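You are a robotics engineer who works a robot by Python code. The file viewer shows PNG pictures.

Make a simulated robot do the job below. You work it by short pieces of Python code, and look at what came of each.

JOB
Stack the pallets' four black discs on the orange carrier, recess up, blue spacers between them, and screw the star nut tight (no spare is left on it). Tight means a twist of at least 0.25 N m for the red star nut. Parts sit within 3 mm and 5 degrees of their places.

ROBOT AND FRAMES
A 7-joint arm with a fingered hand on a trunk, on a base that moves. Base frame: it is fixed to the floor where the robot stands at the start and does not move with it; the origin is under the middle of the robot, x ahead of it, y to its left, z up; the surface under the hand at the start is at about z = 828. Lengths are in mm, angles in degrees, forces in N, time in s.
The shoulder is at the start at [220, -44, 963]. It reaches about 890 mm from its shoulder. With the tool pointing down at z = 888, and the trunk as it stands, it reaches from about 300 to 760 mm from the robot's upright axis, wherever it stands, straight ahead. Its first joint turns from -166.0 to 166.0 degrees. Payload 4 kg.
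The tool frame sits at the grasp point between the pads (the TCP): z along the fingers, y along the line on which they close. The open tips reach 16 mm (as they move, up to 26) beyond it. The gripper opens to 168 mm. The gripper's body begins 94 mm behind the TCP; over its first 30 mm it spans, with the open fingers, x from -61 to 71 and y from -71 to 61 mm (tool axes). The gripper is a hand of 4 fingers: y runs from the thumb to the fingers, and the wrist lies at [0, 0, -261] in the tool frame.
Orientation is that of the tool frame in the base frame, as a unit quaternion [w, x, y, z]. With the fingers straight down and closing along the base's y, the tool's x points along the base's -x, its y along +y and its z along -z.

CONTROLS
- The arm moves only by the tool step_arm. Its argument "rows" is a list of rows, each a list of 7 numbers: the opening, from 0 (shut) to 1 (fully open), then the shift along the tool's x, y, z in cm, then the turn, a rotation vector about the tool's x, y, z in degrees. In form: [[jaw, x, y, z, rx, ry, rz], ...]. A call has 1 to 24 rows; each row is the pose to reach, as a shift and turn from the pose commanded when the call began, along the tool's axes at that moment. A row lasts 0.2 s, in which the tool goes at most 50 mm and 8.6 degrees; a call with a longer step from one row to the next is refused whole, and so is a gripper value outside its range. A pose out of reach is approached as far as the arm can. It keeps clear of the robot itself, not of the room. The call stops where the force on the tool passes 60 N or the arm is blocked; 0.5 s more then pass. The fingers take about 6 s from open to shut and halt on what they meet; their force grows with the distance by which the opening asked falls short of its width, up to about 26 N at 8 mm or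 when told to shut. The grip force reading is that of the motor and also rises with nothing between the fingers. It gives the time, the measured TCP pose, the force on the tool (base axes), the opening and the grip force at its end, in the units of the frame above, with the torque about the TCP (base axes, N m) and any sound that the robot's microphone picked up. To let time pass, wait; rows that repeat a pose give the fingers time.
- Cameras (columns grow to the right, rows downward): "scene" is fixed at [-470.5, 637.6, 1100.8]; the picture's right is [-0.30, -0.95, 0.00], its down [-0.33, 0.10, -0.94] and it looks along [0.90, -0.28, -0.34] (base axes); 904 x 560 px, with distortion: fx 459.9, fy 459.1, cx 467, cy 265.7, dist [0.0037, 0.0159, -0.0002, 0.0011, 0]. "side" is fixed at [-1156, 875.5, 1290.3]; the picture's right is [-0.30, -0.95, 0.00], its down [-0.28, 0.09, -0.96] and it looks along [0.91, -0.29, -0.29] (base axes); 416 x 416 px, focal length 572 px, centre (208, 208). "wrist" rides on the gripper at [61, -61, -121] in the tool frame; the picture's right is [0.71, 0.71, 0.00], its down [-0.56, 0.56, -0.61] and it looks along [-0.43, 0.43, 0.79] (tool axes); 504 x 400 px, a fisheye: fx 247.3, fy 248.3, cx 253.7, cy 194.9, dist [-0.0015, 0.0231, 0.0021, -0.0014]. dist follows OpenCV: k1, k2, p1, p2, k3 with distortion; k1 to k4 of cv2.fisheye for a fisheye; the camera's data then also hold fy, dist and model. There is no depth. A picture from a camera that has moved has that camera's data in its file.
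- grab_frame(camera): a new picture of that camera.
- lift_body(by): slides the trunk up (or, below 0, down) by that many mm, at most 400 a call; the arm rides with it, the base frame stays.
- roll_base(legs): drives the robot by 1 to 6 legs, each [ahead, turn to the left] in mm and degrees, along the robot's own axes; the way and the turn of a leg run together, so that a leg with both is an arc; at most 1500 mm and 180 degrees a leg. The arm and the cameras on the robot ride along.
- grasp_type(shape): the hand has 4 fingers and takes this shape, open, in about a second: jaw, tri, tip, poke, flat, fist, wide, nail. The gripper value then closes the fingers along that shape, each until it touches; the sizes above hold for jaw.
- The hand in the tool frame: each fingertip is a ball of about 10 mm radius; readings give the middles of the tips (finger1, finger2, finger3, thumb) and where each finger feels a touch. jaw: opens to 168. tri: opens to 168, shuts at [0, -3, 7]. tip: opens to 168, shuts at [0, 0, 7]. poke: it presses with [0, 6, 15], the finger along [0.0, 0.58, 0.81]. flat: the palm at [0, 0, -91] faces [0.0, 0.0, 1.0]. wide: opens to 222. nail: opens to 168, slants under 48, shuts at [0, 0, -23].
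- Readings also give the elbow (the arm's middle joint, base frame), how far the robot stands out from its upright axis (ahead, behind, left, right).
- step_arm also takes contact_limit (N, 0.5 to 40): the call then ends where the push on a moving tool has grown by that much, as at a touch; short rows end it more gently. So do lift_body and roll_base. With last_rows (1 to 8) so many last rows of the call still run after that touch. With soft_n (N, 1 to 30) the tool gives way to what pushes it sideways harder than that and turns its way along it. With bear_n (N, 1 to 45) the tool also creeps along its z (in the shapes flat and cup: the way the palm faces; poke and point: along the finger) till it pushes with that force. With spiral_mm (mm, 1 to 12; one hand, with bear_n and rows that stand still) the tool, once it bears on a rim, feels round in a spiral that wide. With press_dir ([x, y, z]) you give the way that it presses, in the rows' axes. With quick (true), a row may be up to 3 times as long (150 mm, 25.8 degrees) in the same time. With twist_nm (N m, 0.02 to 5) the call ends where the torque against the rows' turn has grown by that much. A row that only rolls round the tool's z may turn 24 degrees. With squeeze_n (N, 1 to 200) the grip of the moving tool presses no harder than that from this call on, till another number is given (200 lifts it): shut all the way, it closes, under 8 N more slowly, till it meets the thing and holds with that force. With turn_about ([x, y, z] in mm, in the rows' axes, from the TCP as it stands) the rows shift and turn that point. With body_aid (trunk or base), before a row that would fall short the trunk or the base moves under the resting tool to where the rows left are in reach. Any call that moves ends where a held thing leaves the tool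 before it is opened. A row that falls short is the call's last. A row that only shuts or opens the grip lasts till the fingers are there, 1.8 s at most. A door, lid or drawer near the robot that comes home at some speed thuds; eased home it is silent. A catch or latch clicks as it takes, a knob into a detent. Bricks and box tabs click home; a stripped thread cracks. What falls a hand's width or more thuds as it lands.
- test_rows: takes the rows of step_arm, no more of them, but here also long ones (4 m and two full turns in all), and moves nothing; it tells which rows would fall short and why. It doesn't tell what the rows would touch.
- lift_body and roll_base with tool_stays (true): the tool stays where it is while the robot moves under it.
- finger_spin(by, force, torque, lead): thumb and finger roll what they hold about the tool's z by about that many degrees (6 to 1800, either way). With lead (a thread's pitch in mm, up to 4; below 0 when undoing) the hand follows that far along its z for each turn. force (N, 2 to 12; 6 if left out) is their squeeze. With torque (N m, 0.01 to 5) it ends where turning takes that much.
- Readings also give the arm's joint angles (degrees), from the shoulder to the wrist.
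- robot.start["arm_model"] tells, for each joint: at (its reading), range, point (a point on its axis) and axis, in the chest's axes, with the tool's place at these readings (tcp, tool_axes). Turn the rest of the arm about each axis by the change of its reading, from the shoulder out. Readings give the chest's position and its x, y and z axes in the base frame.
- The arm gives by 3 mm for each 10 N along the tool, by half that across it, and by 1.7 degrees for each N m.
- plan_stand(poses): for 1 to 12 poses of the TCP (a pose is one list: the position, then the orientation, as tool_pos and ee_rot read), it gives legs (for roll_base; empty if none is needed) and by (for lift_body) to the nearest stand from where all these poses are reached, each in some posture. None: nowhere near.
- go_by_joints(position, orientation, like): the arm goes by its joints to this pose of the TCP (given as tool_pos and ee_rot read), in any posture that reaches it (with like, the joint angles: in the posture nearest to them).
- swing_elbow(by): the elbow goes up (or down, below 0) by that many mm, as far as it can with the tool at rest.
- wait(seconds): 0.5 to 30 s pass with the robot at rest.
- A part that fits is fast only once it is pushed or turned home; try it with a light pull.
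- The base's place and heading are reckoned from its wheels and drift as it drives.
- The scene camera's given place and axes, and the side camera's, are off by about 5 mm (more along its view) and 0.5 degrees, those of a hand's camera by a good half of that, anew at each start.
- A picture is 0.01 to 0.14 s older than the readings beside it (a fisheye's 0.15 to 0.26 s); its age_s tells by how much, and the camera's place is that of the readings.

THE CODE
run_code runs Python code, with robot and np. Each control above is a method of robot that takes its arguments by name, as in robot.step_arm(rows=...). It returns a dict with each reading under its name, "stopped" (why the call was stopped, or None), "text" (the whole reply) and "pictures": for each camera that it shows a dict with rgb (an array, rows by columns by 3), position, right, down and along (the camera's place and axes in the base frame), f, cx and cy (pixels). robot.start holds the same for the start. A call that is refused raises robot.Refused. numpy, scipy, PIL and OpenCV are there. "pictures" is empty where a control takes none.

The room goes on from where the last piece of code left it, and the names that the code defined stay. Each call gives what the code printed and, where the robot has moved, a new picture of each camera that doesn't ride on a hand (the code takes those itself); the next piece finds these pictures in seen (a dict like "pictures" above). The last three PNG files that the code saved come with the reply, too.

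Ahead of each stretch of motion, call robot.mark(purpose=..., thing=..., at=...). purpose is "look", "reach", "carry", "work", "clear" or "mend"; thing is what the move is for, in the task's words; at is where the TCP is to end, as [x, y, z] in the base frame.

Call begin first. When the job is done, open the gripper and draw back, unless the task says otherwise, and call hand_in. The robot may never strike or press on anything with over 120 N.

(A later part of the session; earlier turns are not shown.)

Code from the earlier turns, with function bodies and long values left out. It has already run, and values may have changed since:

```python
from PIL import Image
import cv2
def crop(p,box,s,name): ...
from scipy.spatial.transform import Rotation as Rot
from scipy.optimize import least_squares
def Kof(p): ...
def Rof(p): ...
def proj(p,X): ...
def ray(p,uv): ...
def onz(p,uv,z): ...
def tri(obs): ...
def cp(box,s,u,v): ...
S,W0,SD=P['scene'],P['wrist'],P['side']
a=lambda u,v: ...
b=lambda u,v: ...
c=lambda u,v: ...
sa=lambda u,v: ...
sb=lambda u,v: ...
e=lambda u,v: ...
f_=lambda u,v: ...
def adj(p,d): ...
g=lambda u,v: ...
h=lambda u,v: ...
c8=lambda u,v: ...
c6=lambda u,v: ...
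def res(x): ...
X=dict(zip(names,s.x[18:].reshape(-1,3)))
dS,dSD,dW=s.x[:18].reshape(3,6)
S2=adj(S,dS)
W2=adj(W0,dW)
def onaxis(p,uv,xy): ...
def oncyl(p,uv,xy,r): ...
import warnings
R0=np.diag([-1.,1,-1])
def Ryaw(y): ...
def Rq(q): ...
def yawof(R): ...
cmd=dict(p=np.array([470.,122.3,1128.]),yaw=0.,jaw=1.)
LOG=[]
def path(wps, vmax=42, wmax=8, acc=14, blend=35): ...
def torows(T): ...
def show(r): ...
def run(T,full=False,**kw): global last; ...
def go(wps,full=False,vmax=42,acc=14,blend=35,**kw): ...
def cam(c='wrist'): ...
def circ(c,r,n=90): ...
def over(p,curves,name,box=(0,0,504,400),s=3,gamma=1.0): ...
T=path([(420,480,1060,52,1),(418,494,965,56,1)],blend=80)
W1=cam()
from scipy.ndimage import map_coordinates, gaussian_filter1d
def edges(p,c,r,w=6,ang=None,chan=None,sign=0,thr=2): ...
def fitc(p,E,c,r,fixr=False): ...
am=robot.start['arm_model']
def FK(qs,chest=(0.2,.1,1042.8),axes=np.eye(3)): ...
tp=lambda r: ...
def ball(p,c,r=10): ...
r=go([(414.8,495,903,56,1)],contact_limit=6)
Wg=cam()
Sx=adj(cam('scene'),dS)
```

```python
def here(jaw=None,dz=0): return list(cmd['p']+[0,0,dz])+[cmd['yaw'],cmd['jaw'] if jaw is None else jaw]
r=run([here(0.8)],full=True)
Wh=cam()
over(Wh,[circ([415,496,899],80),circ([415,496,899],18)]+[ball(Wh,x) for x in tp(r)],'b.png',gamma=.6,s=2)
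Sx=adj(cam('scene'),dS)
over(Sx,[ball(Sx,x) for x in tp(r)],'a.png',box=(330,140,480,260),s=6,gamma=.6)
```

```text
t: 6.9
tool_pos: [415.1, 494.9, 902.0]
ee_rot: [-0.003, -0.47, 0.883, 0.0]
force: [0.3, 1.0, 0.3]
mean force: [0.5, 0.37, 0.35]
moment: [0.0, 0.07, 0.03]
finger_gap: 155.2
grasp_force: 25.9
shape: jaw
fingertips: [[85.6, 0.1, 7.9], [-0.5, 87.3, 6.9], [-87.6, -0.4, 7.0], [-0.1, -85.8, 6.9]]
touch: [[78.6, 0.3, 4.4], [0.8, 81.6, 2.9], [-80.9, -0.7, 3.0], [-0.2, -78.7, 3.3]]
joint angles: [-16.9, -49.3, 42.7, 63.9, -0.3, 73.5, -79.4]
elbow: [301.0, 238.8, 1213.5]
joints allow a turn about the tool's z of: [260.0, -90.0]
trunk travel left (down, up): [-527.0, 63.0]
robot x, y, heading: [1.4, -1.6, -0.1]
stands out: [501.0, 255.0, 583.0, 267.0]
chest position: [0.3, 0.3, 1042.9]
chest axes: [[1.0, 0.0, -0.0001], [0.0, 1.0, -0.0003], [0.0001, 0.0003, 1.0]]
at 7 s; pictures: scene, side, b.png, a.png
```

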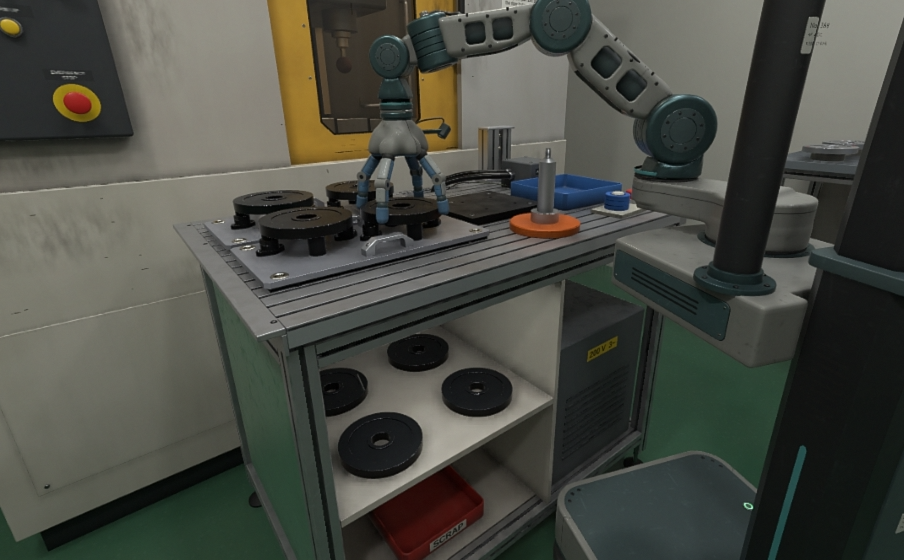

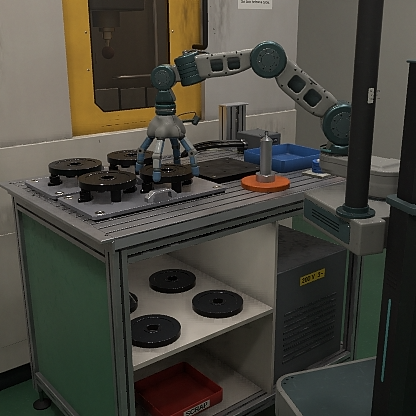

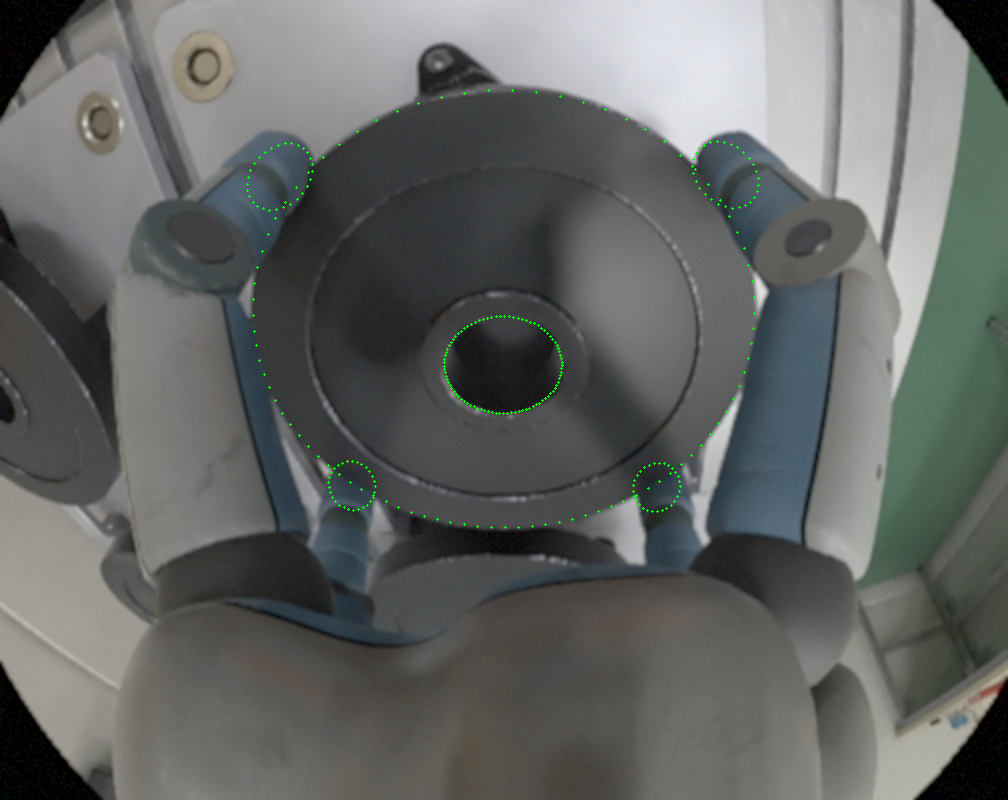

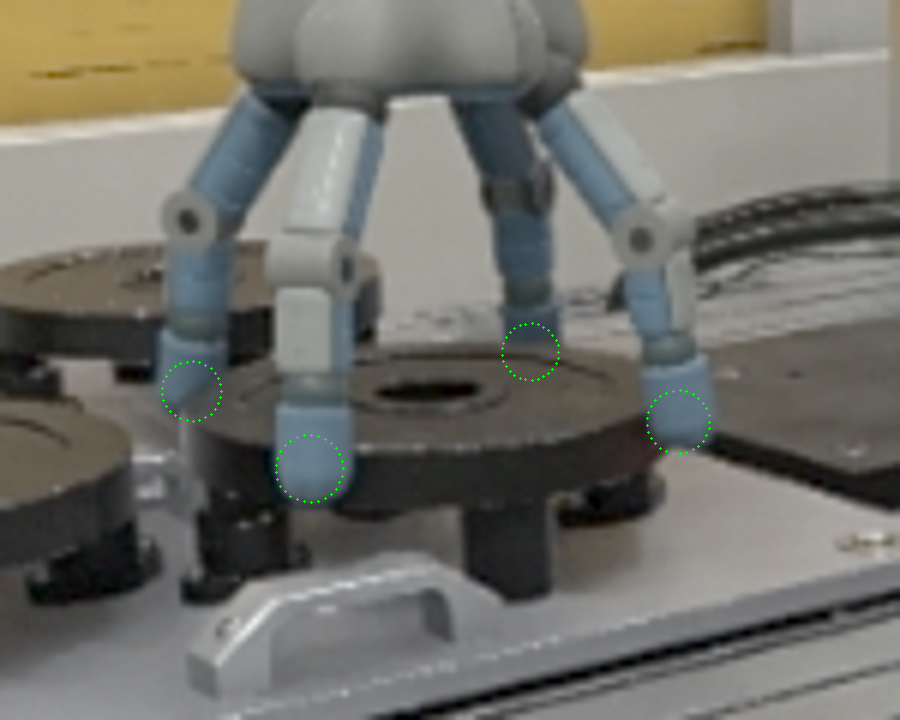

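```python
robot.mark(purpose='carry',thing='first black disc',at=[394.5,193.4,908])
r=go([here(dz=25)],acc=6,full=True)
if not r['stopped'] and r['finger_gap']>153 and r['grasp_force']>20 and r['force'][2]>-20:
    r=go([(412,440,1045,50,.8),(394.5,193.0,1045,20,.8),(394.5,193.0,1028,18,.8)],full=True,blend=70,acc=10)
    Wc=cam()
    over(Wc,[circ(X['stud'],5,20),circ([394.5,193.4,844],75)],'b.png',gamma=.6,s=3)
    Sx=adj(cam('scene'),dS)
    over(Sx,[ball(Sx,x) for x in tp(r)],'a.png',box=(480,70,620,250),s=6,gamma=.6)
```

```text
t: 8.2
tool_pos: [417.1, 496.5, 927.2]
ee_rot: [-0.003, -0.47, 0.883, 0.0]
force: [-1.1, -0.2, -10.0]
moment: [0.03, 0.02, -0.04]
finger_gap: 155.4
grasp_force: 26.2
shape: jaw
fingertips: [[85.6, 0.1, 7.9], [-0.5, 87.3, 6.9], [-87.6, -0.4, 7.0], [-0.1, -85.8, 6.9]]
touch: [[77.4, 0.1, 3.7], [0.0, 81.4, 4.3], [-81.0, -0.2, 2.8], [0.0, -79.7, 3.1]]
joint angles: [-18.5, -47.4, 41.2, 61.5, -0.1, 77.6, -80.0]
elbow: [296.6, 232.5, 1217.5]
joints allow a turn about the tool's z of: [260.0, -90.0]
trunk travel left (down, up): [-527.0, 63.0]
robot x, y, heading: [1.4, -1.6, -0.1]
stands out: [502.0, 255.0, 584.0, 267.0]
chest position: [-0.3, 1.5, 1042.4]
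chest axes: [[1.0, 0.0, -0.0005], [0.0, 1.0, -0.0007], [0.0005, 0.0007, 1.0]]
t: 11.4
tool_pos: [393.7, 192.5, 1029.8]
ee_rot: [-0.002, -0.156, 0.988, 0.0]
force: [0.7, -0.2, -9.0]
moment: [-0.02, -0.02, 0.01]
finger_gap: 155.4
grasp_force: 26.1
shape: jaw
fingertips: [[85.6, 0.1, 7.9], [-0.5, 87.3, 6.9], [-87.6, -0.4, 7.0], [0.2, -85.0, 6.8]]
touch: [[77.9, -0.8, 3.8], [-0.3, 80.8, 3.5], [-80.8, 0.7, 3.9], [-0.2, -78.6, 3.2]]
joint angles: [11.2, -63.6, -8.9, 109.4, -1.0, 79.6, -54.7]
elbow: [219.5, -36.2, 1307.6]
joints allow a turn about the tool's z of: [240.0, -120.0]
trunk travel left (down, up): [-527.0, 63.0]
robot x, y, heading: [1.4, -1.6, -0.1]
stands out: [491.0, 255.0, 289.0, 267.0]
chest position: [-0.5, 1.0, 1042.4]
chest axes: [[1.0, 0.0001, -0.0004], [-0.0001, 1.0, -0.0003], [0.0004, 0.0003, 1.0]]
at 11 s; pictures: scene, side, b.png, a.png
```

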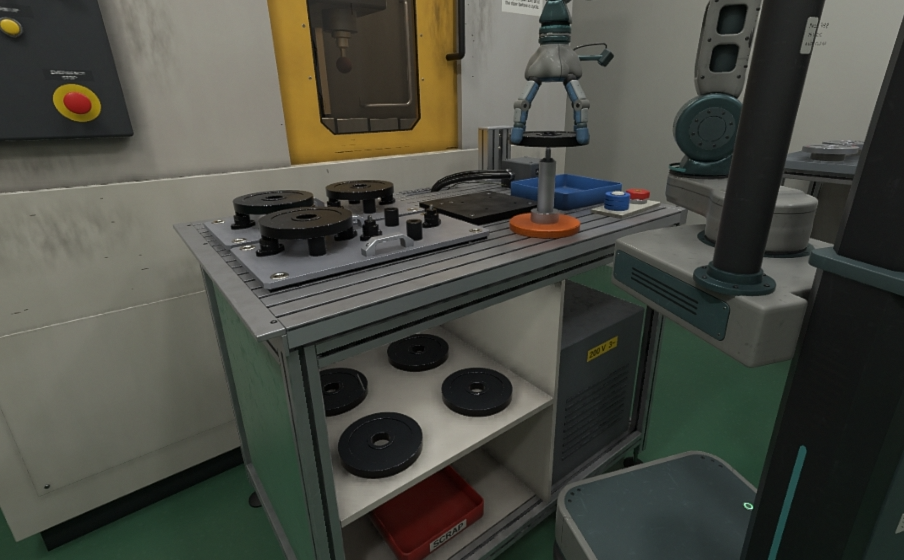

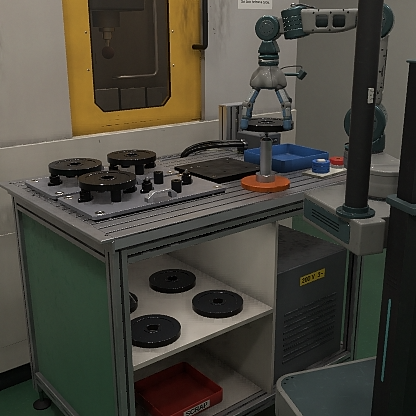

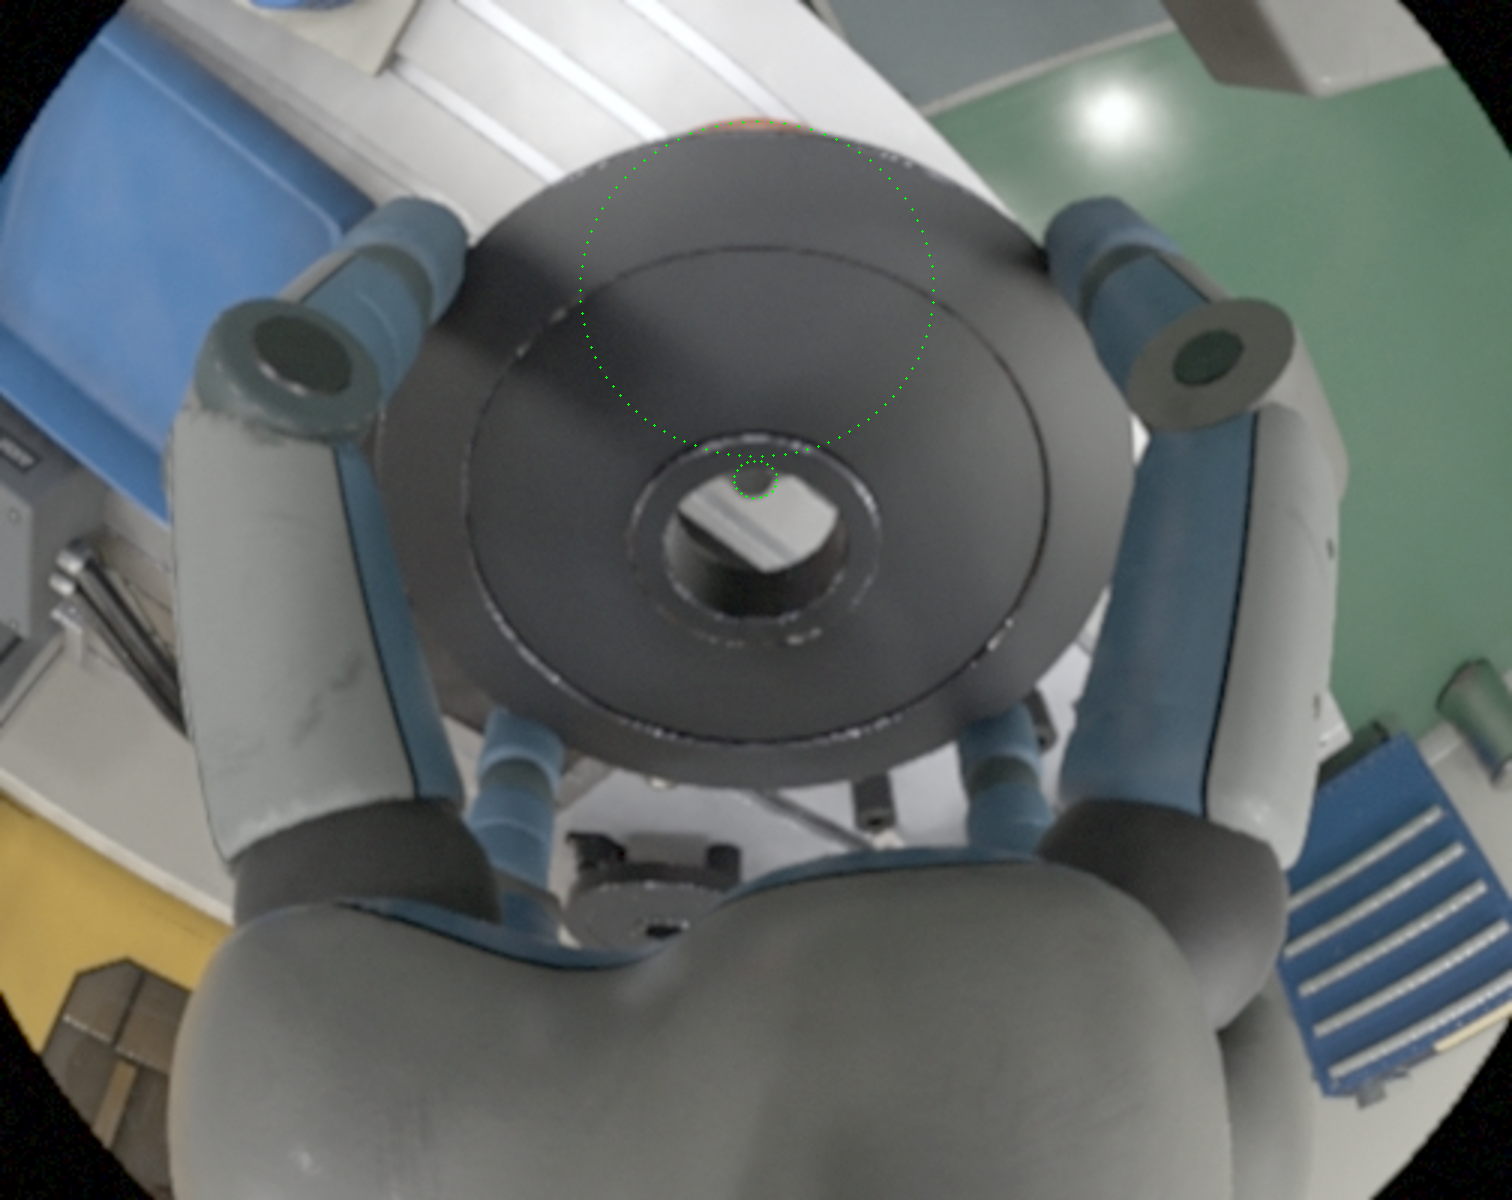

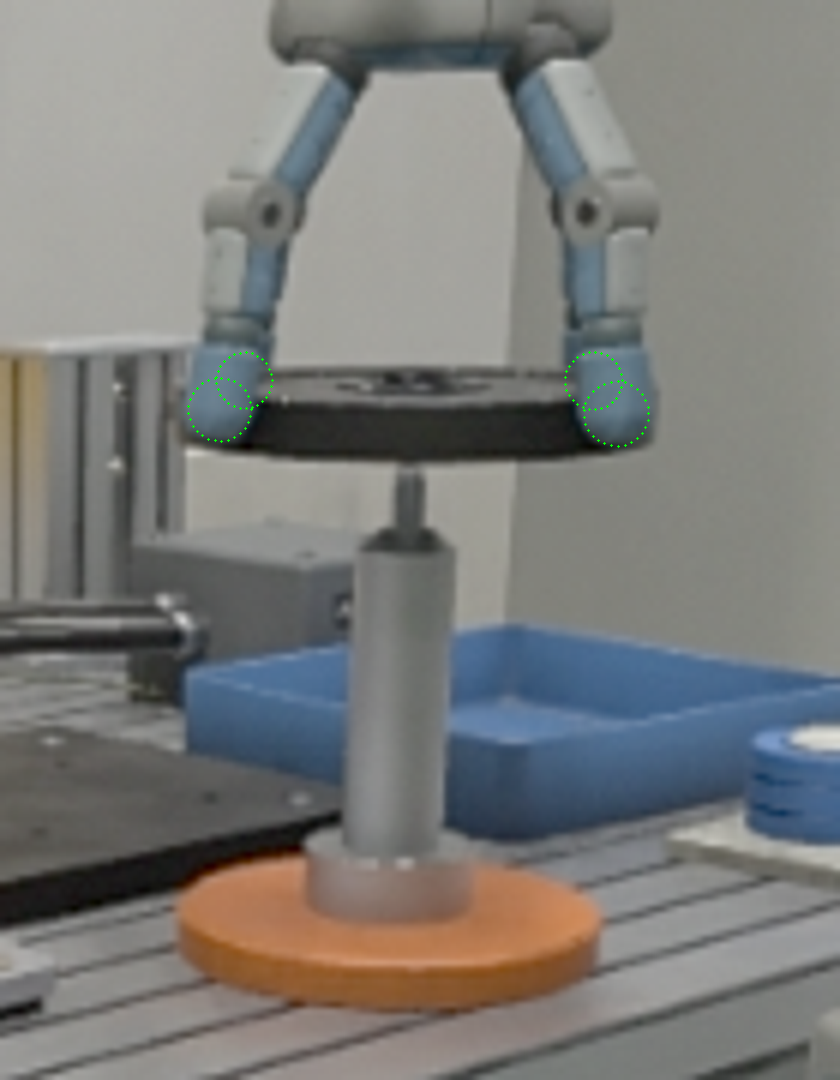

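```python
over(Wc,[],'b.png',box=(205,135,305,225),gamma=.6,s=12)
for Wx in (Wc,adj(Wc,dW)):
    zt=r['tool_pos'][2]-2.5
    E=edges(Wx,[394,193,zt],80,w=4,sign=1); cc=fitc(Wx,E,[394,193,zt],80,True); print(cc)
    print('hole',onz(Wx,c(756,546),cc[0][2]),'stud',onz(Wx,c(754,479),998),tri([(Wx,c(754,479)),(S2,b(470,170))]))
    E=edges(Wx,cc[0],18,w=3,sign=-1,ang=np.arange(243-55,243+55,4)); print(np.hypot(*(onz(Wx,E,cc[0][2])[:,:2]-cc[0][:2]).T))
print(FK(r['joint angles'],r['chest position'],r['chest axes'])[0], np.degrees(Rq(r['ee_rot'])[:2,2]))
```

```text
(array([ 394.19,  193.03, 1027.59]), np.int64(57), 87)
hole [ 393.58  192.3  1027.59] stud [394.68 193.26 998.  ] (array([394.78, 193.4 , 998.01]), [0.2, 0.2])
[18.   17.7  17.5  17.4  17.4  17.6  18.   18.2  18.4  18.   17.4  15.6  18.9  18.71 18.51 18.41 18.61 18.41 18.01 18.11 18.11 18.11 18.11 18.01 18.11 18.11
 18.21 18.21]
(array([ 394.94,  193.67, 1026.18]), np.int64(56), 89)
hole [ 394.35  192.86 1026.18] stud [395.04 193.17 998.  ] (array([395.12, 193.27, 998.  ]), [0.1, 0.1])
[18.   17.7  17.5  17.4  17.4  17.6  18.   18.2  18.4  18.1  17.4  15.7  19.   18.81 18.61 18.51 18.71 18.51 18.11 18.21 18.21 18.21 18.11 18.11 18.21 18.21
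 18.31 18.31]
[ 393.04  193.97 1029.37] [-0.23 -0.04]
at 11 s; pictures: b.png
```

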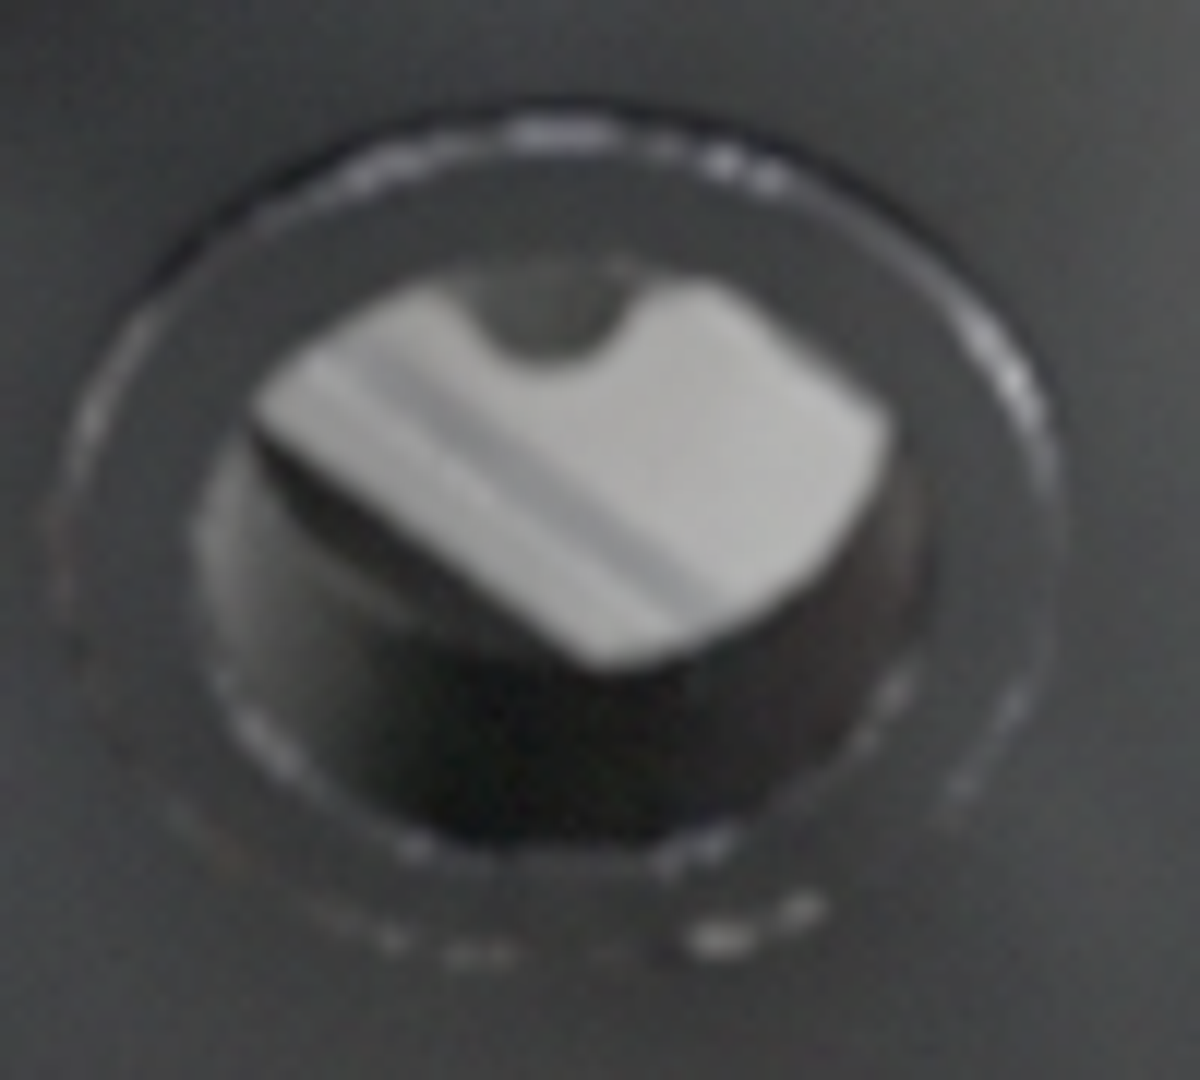

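```python
go([(395.1,193.2,997,18,.8)])
r=go([(395.1,193.2,911,18,.8)],contact_limit=9,vmax=5,acc=5,full=True)
Sx=adj(cam('scene'),dS)
over(Sx,[],'a.png',box=(490,120,610,250),s=8,gamma=.6)
Wc=cam(); over(Wc,[circ(X['stud'],5,20)],'b.png',gamma=.6,s=2)
```

```text
t 12.5 stop None pos [395.0, 193.3, 996.5] cmd [395.1 193.2 997. ] yaw 17.9 tilt [-0.23 -0.04] F [0.0, -1.0, -9.0] M [-0.01, 0.0, -0.03] gap 155.5 gf 25.7
t: 16.7
tool_pos: [394.7, 194.0, 910.8]
ee_rot: [-0.002, -0.156, 0.988, 0.0]
force: [-0.2, -0.3, -8.4]
moment: [-0.04, 0.04, 0.02]
finger_gap: 155.7
grasp_force: 26.3
shape: jaw
fingertips: [[85.6, 0.1, 7.9], [-0.5, 87.3, 6.9], [-87.6, -0.4, 7.0], [0.2, -85.0, 6.8]]
touch: [[78.3, 0.4, 4.4], [-0.6, 80.4, 3.7], [-80.6, -0.1, 2.6], [-0.8, -79.0, 2.7]]
joint angles: [12.8, -65.6, -1.0, 125.6, -0.3, 55.4, -55.0]
elbow: [242.4, -12.1, 1306.1]
joints allow a turn about the tool's z of: [240.0, -120.0]
trunk travel left (down, up): [-527.0, 63.0]
robot x, y, heading: [1.4, -1.6, -0.1]
stands out: [492.0, 255.0, 289.0, 267.0]
chest position: [-0.4, 1.0, 1042.4]
chest axes: [[1.0, 0.0001, -0.0004], [-0.0001, 1.0, -0.0002], [0.0004, 0.0002, 1.0]]
at 17 s; pictures: scene, side, a.png, b.png
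```

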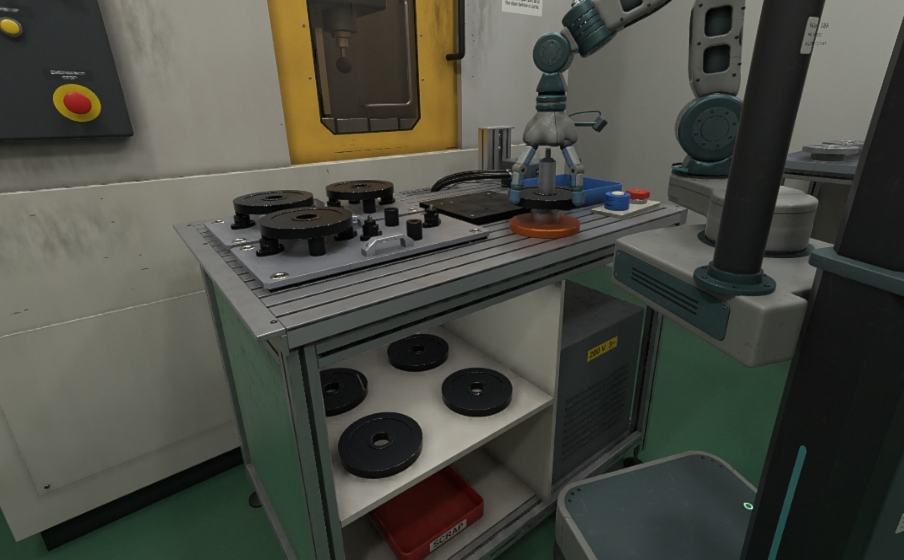

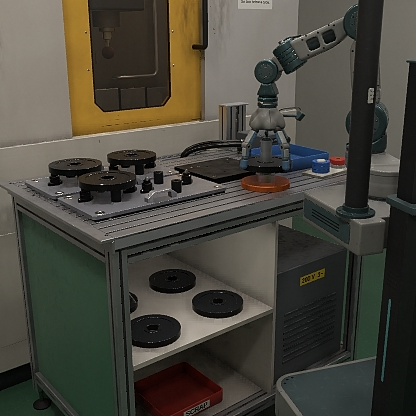

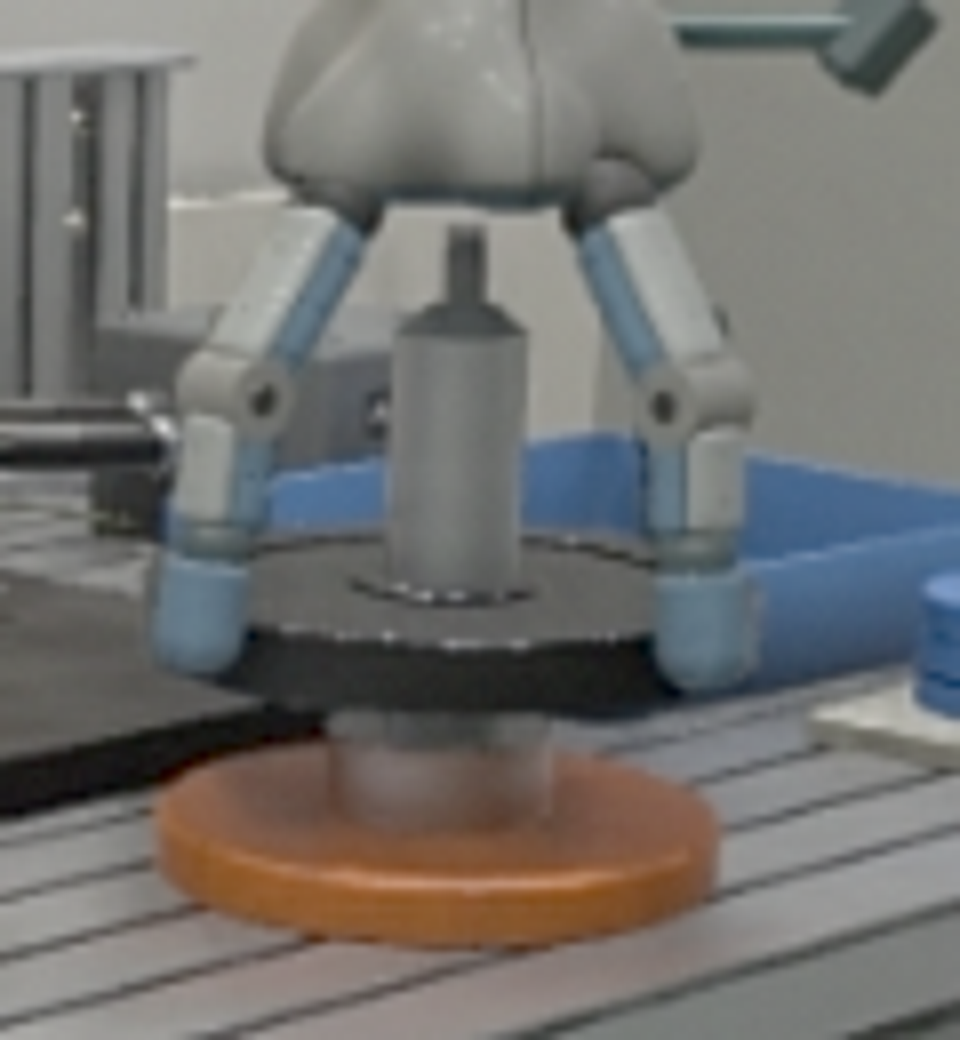

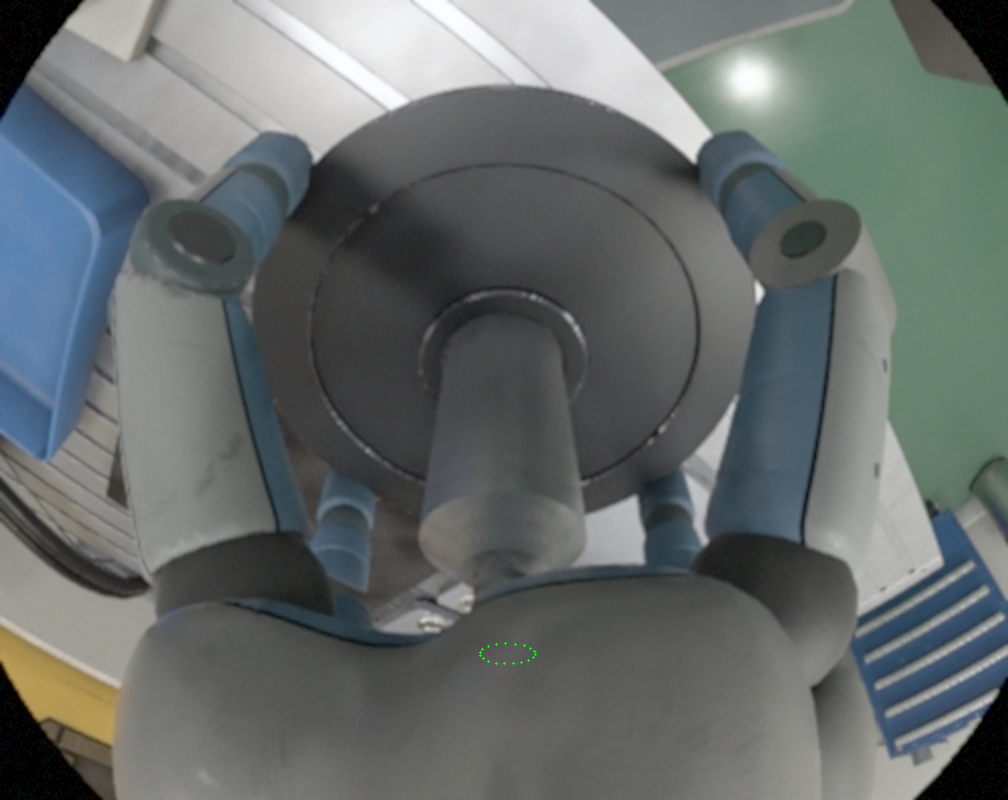

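```python
r=go([(395.1,193.2,904.5,18,.8)],contact_limit=3,vmax=1.3,acc=5)
robot.mark(purpose='clear',thing='first black disc',at=[395,193,1030])
r=run([here(1.0)],full=True)
Sx=adj(cam('scene'),dS)
over(Sx,[circ([394.7,193.3,885],80),circ([394.7,193.3,867],80)],'a.png',box=(490,120,660,250),s=8,gamma=.6)
Wc=cam(); over(Wc,[circ([394.7,193.3,885],80)],'b.png',gamma=.6,s=2)
for Wx in (Wc,adj(Wc,dW)):
    E=edges(Wx,[394.7,193.3,885],80,w=4,sign=1); print(fitc(Wx,E,[394,193,885],80,True))
```

```text
t 18.2 stop None pos [396.6, 193.2, 903.7] cmd [395.1 193.2 904.5] yaw 17.9 tilt [-0.11 -0.02] F [-1.3, -0.1, -8.1] M [-0.06, -0.03, -0.01] gap 155.6 gf 25.9
t: 19.2
tool_pos: [396.7, 193.5, 903.8]
ee_rot: [-0.001, -0.156, 0.988, 0.0]
force: [0.0, 0.5, 1.3]
mean force: [-0.35, -0.77, -2.13]
moment: [-0.01, 0.03, 0.03]
finger_gap: 167.5
grasp_force: 0.1
shape: jaw
fingertips: [[91.9, -0.8, 6.9], [-0.3, 93.4, 7.3], [-92.6, 0.8, 6.7], [0.1, -93.5, 6.4]]
joint angles: [12.7, -65.5, 0.0, 126.2, -0.3, 53.8, -55.0]
elbow: [243.7, -8.4, 1300.8]
joints allow a turn about the tool's z of: [240.0, -120.0]
trunk travel left (down, up): [-527.0, 63.0]
robot x, y, heading: [1.4, -1.6, -0.1]
stands out: [498.0, 255.0, 296.0, 267.0]
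chest position: [-0.8, -0.0, 1042.6]
chest axes: [[1.0, 0.0, 0.0], [0.0, 1.0, -0.0001], [0.0, 0.0001, 1.0]]
(array([395.62, 192.13, 887.26]), np.int64(79), 83)
(array([396.38, 192.81, 885.86]), np.int64(79), 90)
at 19 s; pictures: scene, side, a.png, b.png
```

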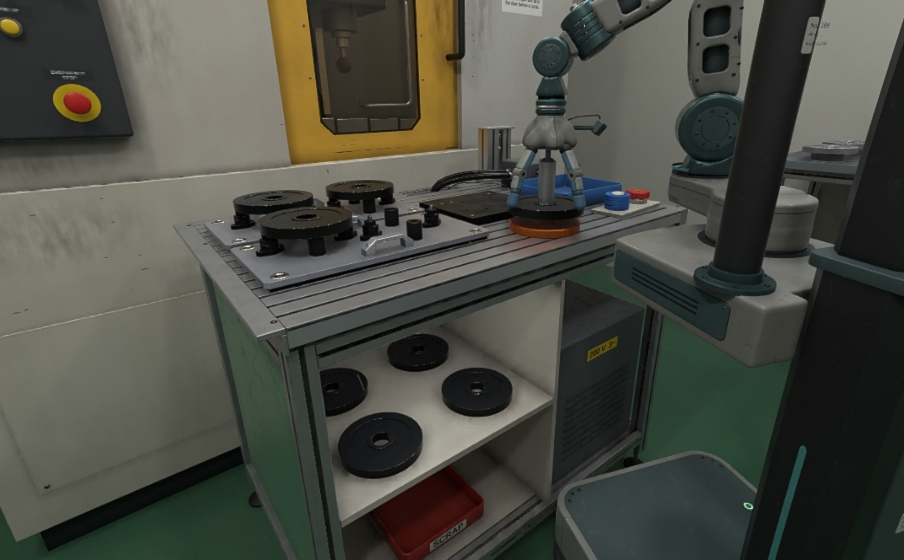

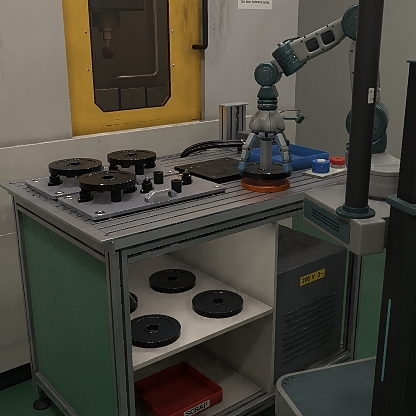

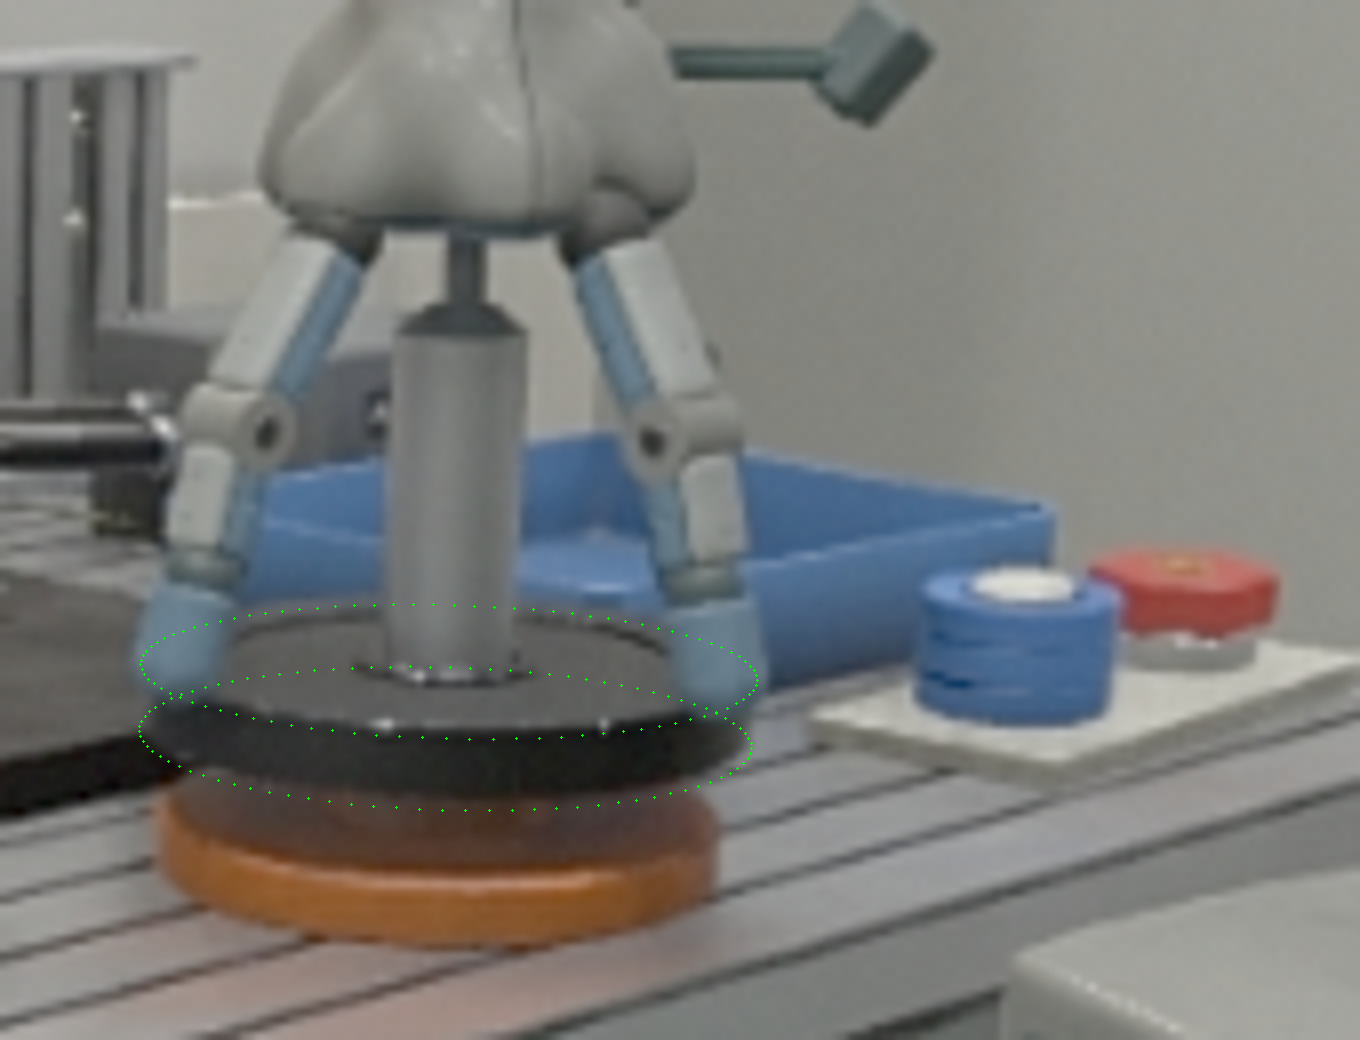

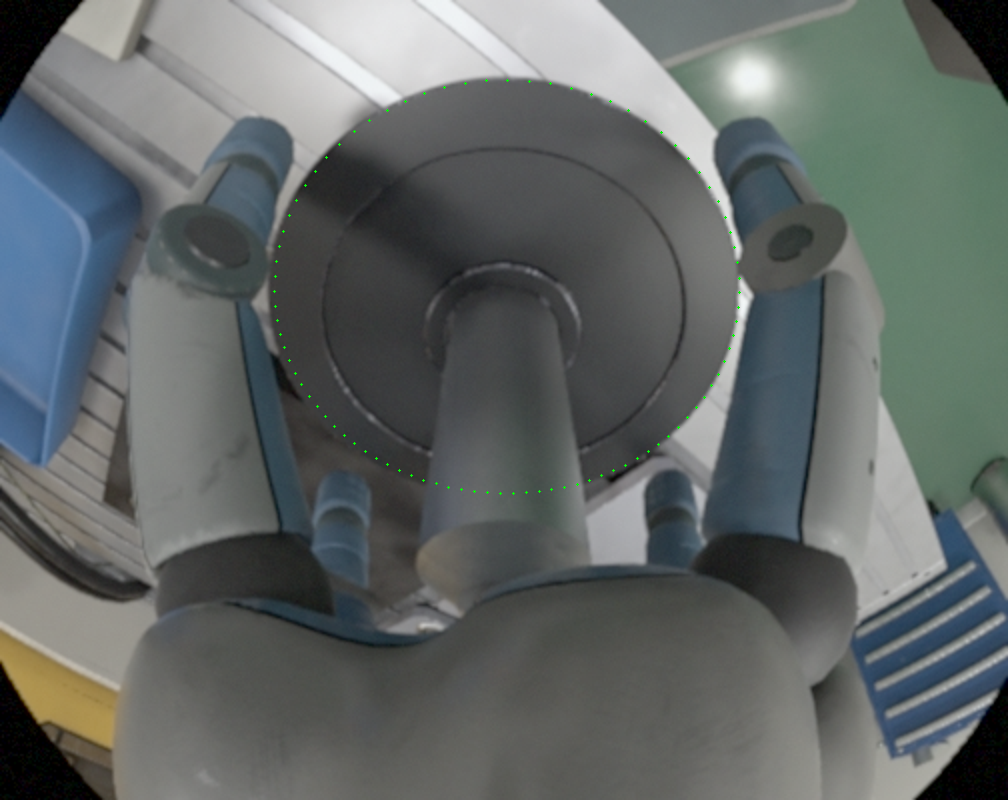

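```python
robot.mark(purpose='reach',thing='first blue spacer',at=[467,-34,878])
r=go([(395.1,193.2,1040,16,.8),(460,-10,1030,-22,.5),(466.8,-33.9,920,-25,.44)],blend=45,vmax=36,full=True)
Ws=cam()
over(Ws,[circ([466.8,-33.9,875],29,40),circ(X['peg'],14.5,30)]+[ball(Ws,x) for x in tp(r)],'b.png',gamma=.8,s=3)
Sx=adj(cam('scene'),dS)
over(Sx,[ball(Sx,x) for x in tp(r)],'a.png',box=(560,120,680,230),s=8,gamma=.6)
```

```text
t: 22.7
tool_pos: [468.4, -35.6, 918.7]
ee_rot: [0.0, 0.215, 0.977, 0.0]
force: [0.0, -0.4, 0.3]
moment: [0.0, -0.03, 0.0]
finger_gap: 72.3
grasp_force: 0.1
shape: jaw
fingertips: [[45.8, -0.5, 6.9], [-0.1, 46.0, 6.9], [-46.0, -0.1, 6.2], [0.6, -45.3, 7.7]]
joint angles: [35.9, -48.9, -3.2, 126.4, 0.0, 56.8, -52.1]
elbow: [217.8, -94.4, 1304.3]
joints allow a turn about the tool's z of: [250.0, -120.0]
trunk travel left (down, up): [-527.0, 63.0]
robot x, y, heading: [1.4, -1.6, -0.1]
stands out: [552.0, 255.0, 267.0, 267.0]
chest position: [-0.7, -0.1, 1042.5]
chest axes: [[1.0, 0.0, -0.0001], [0.0, 1.0, 0.0], [0.0001, 0.0, 1.0]]
at 23 s; pictures: scene, side, b.png, a.png
```

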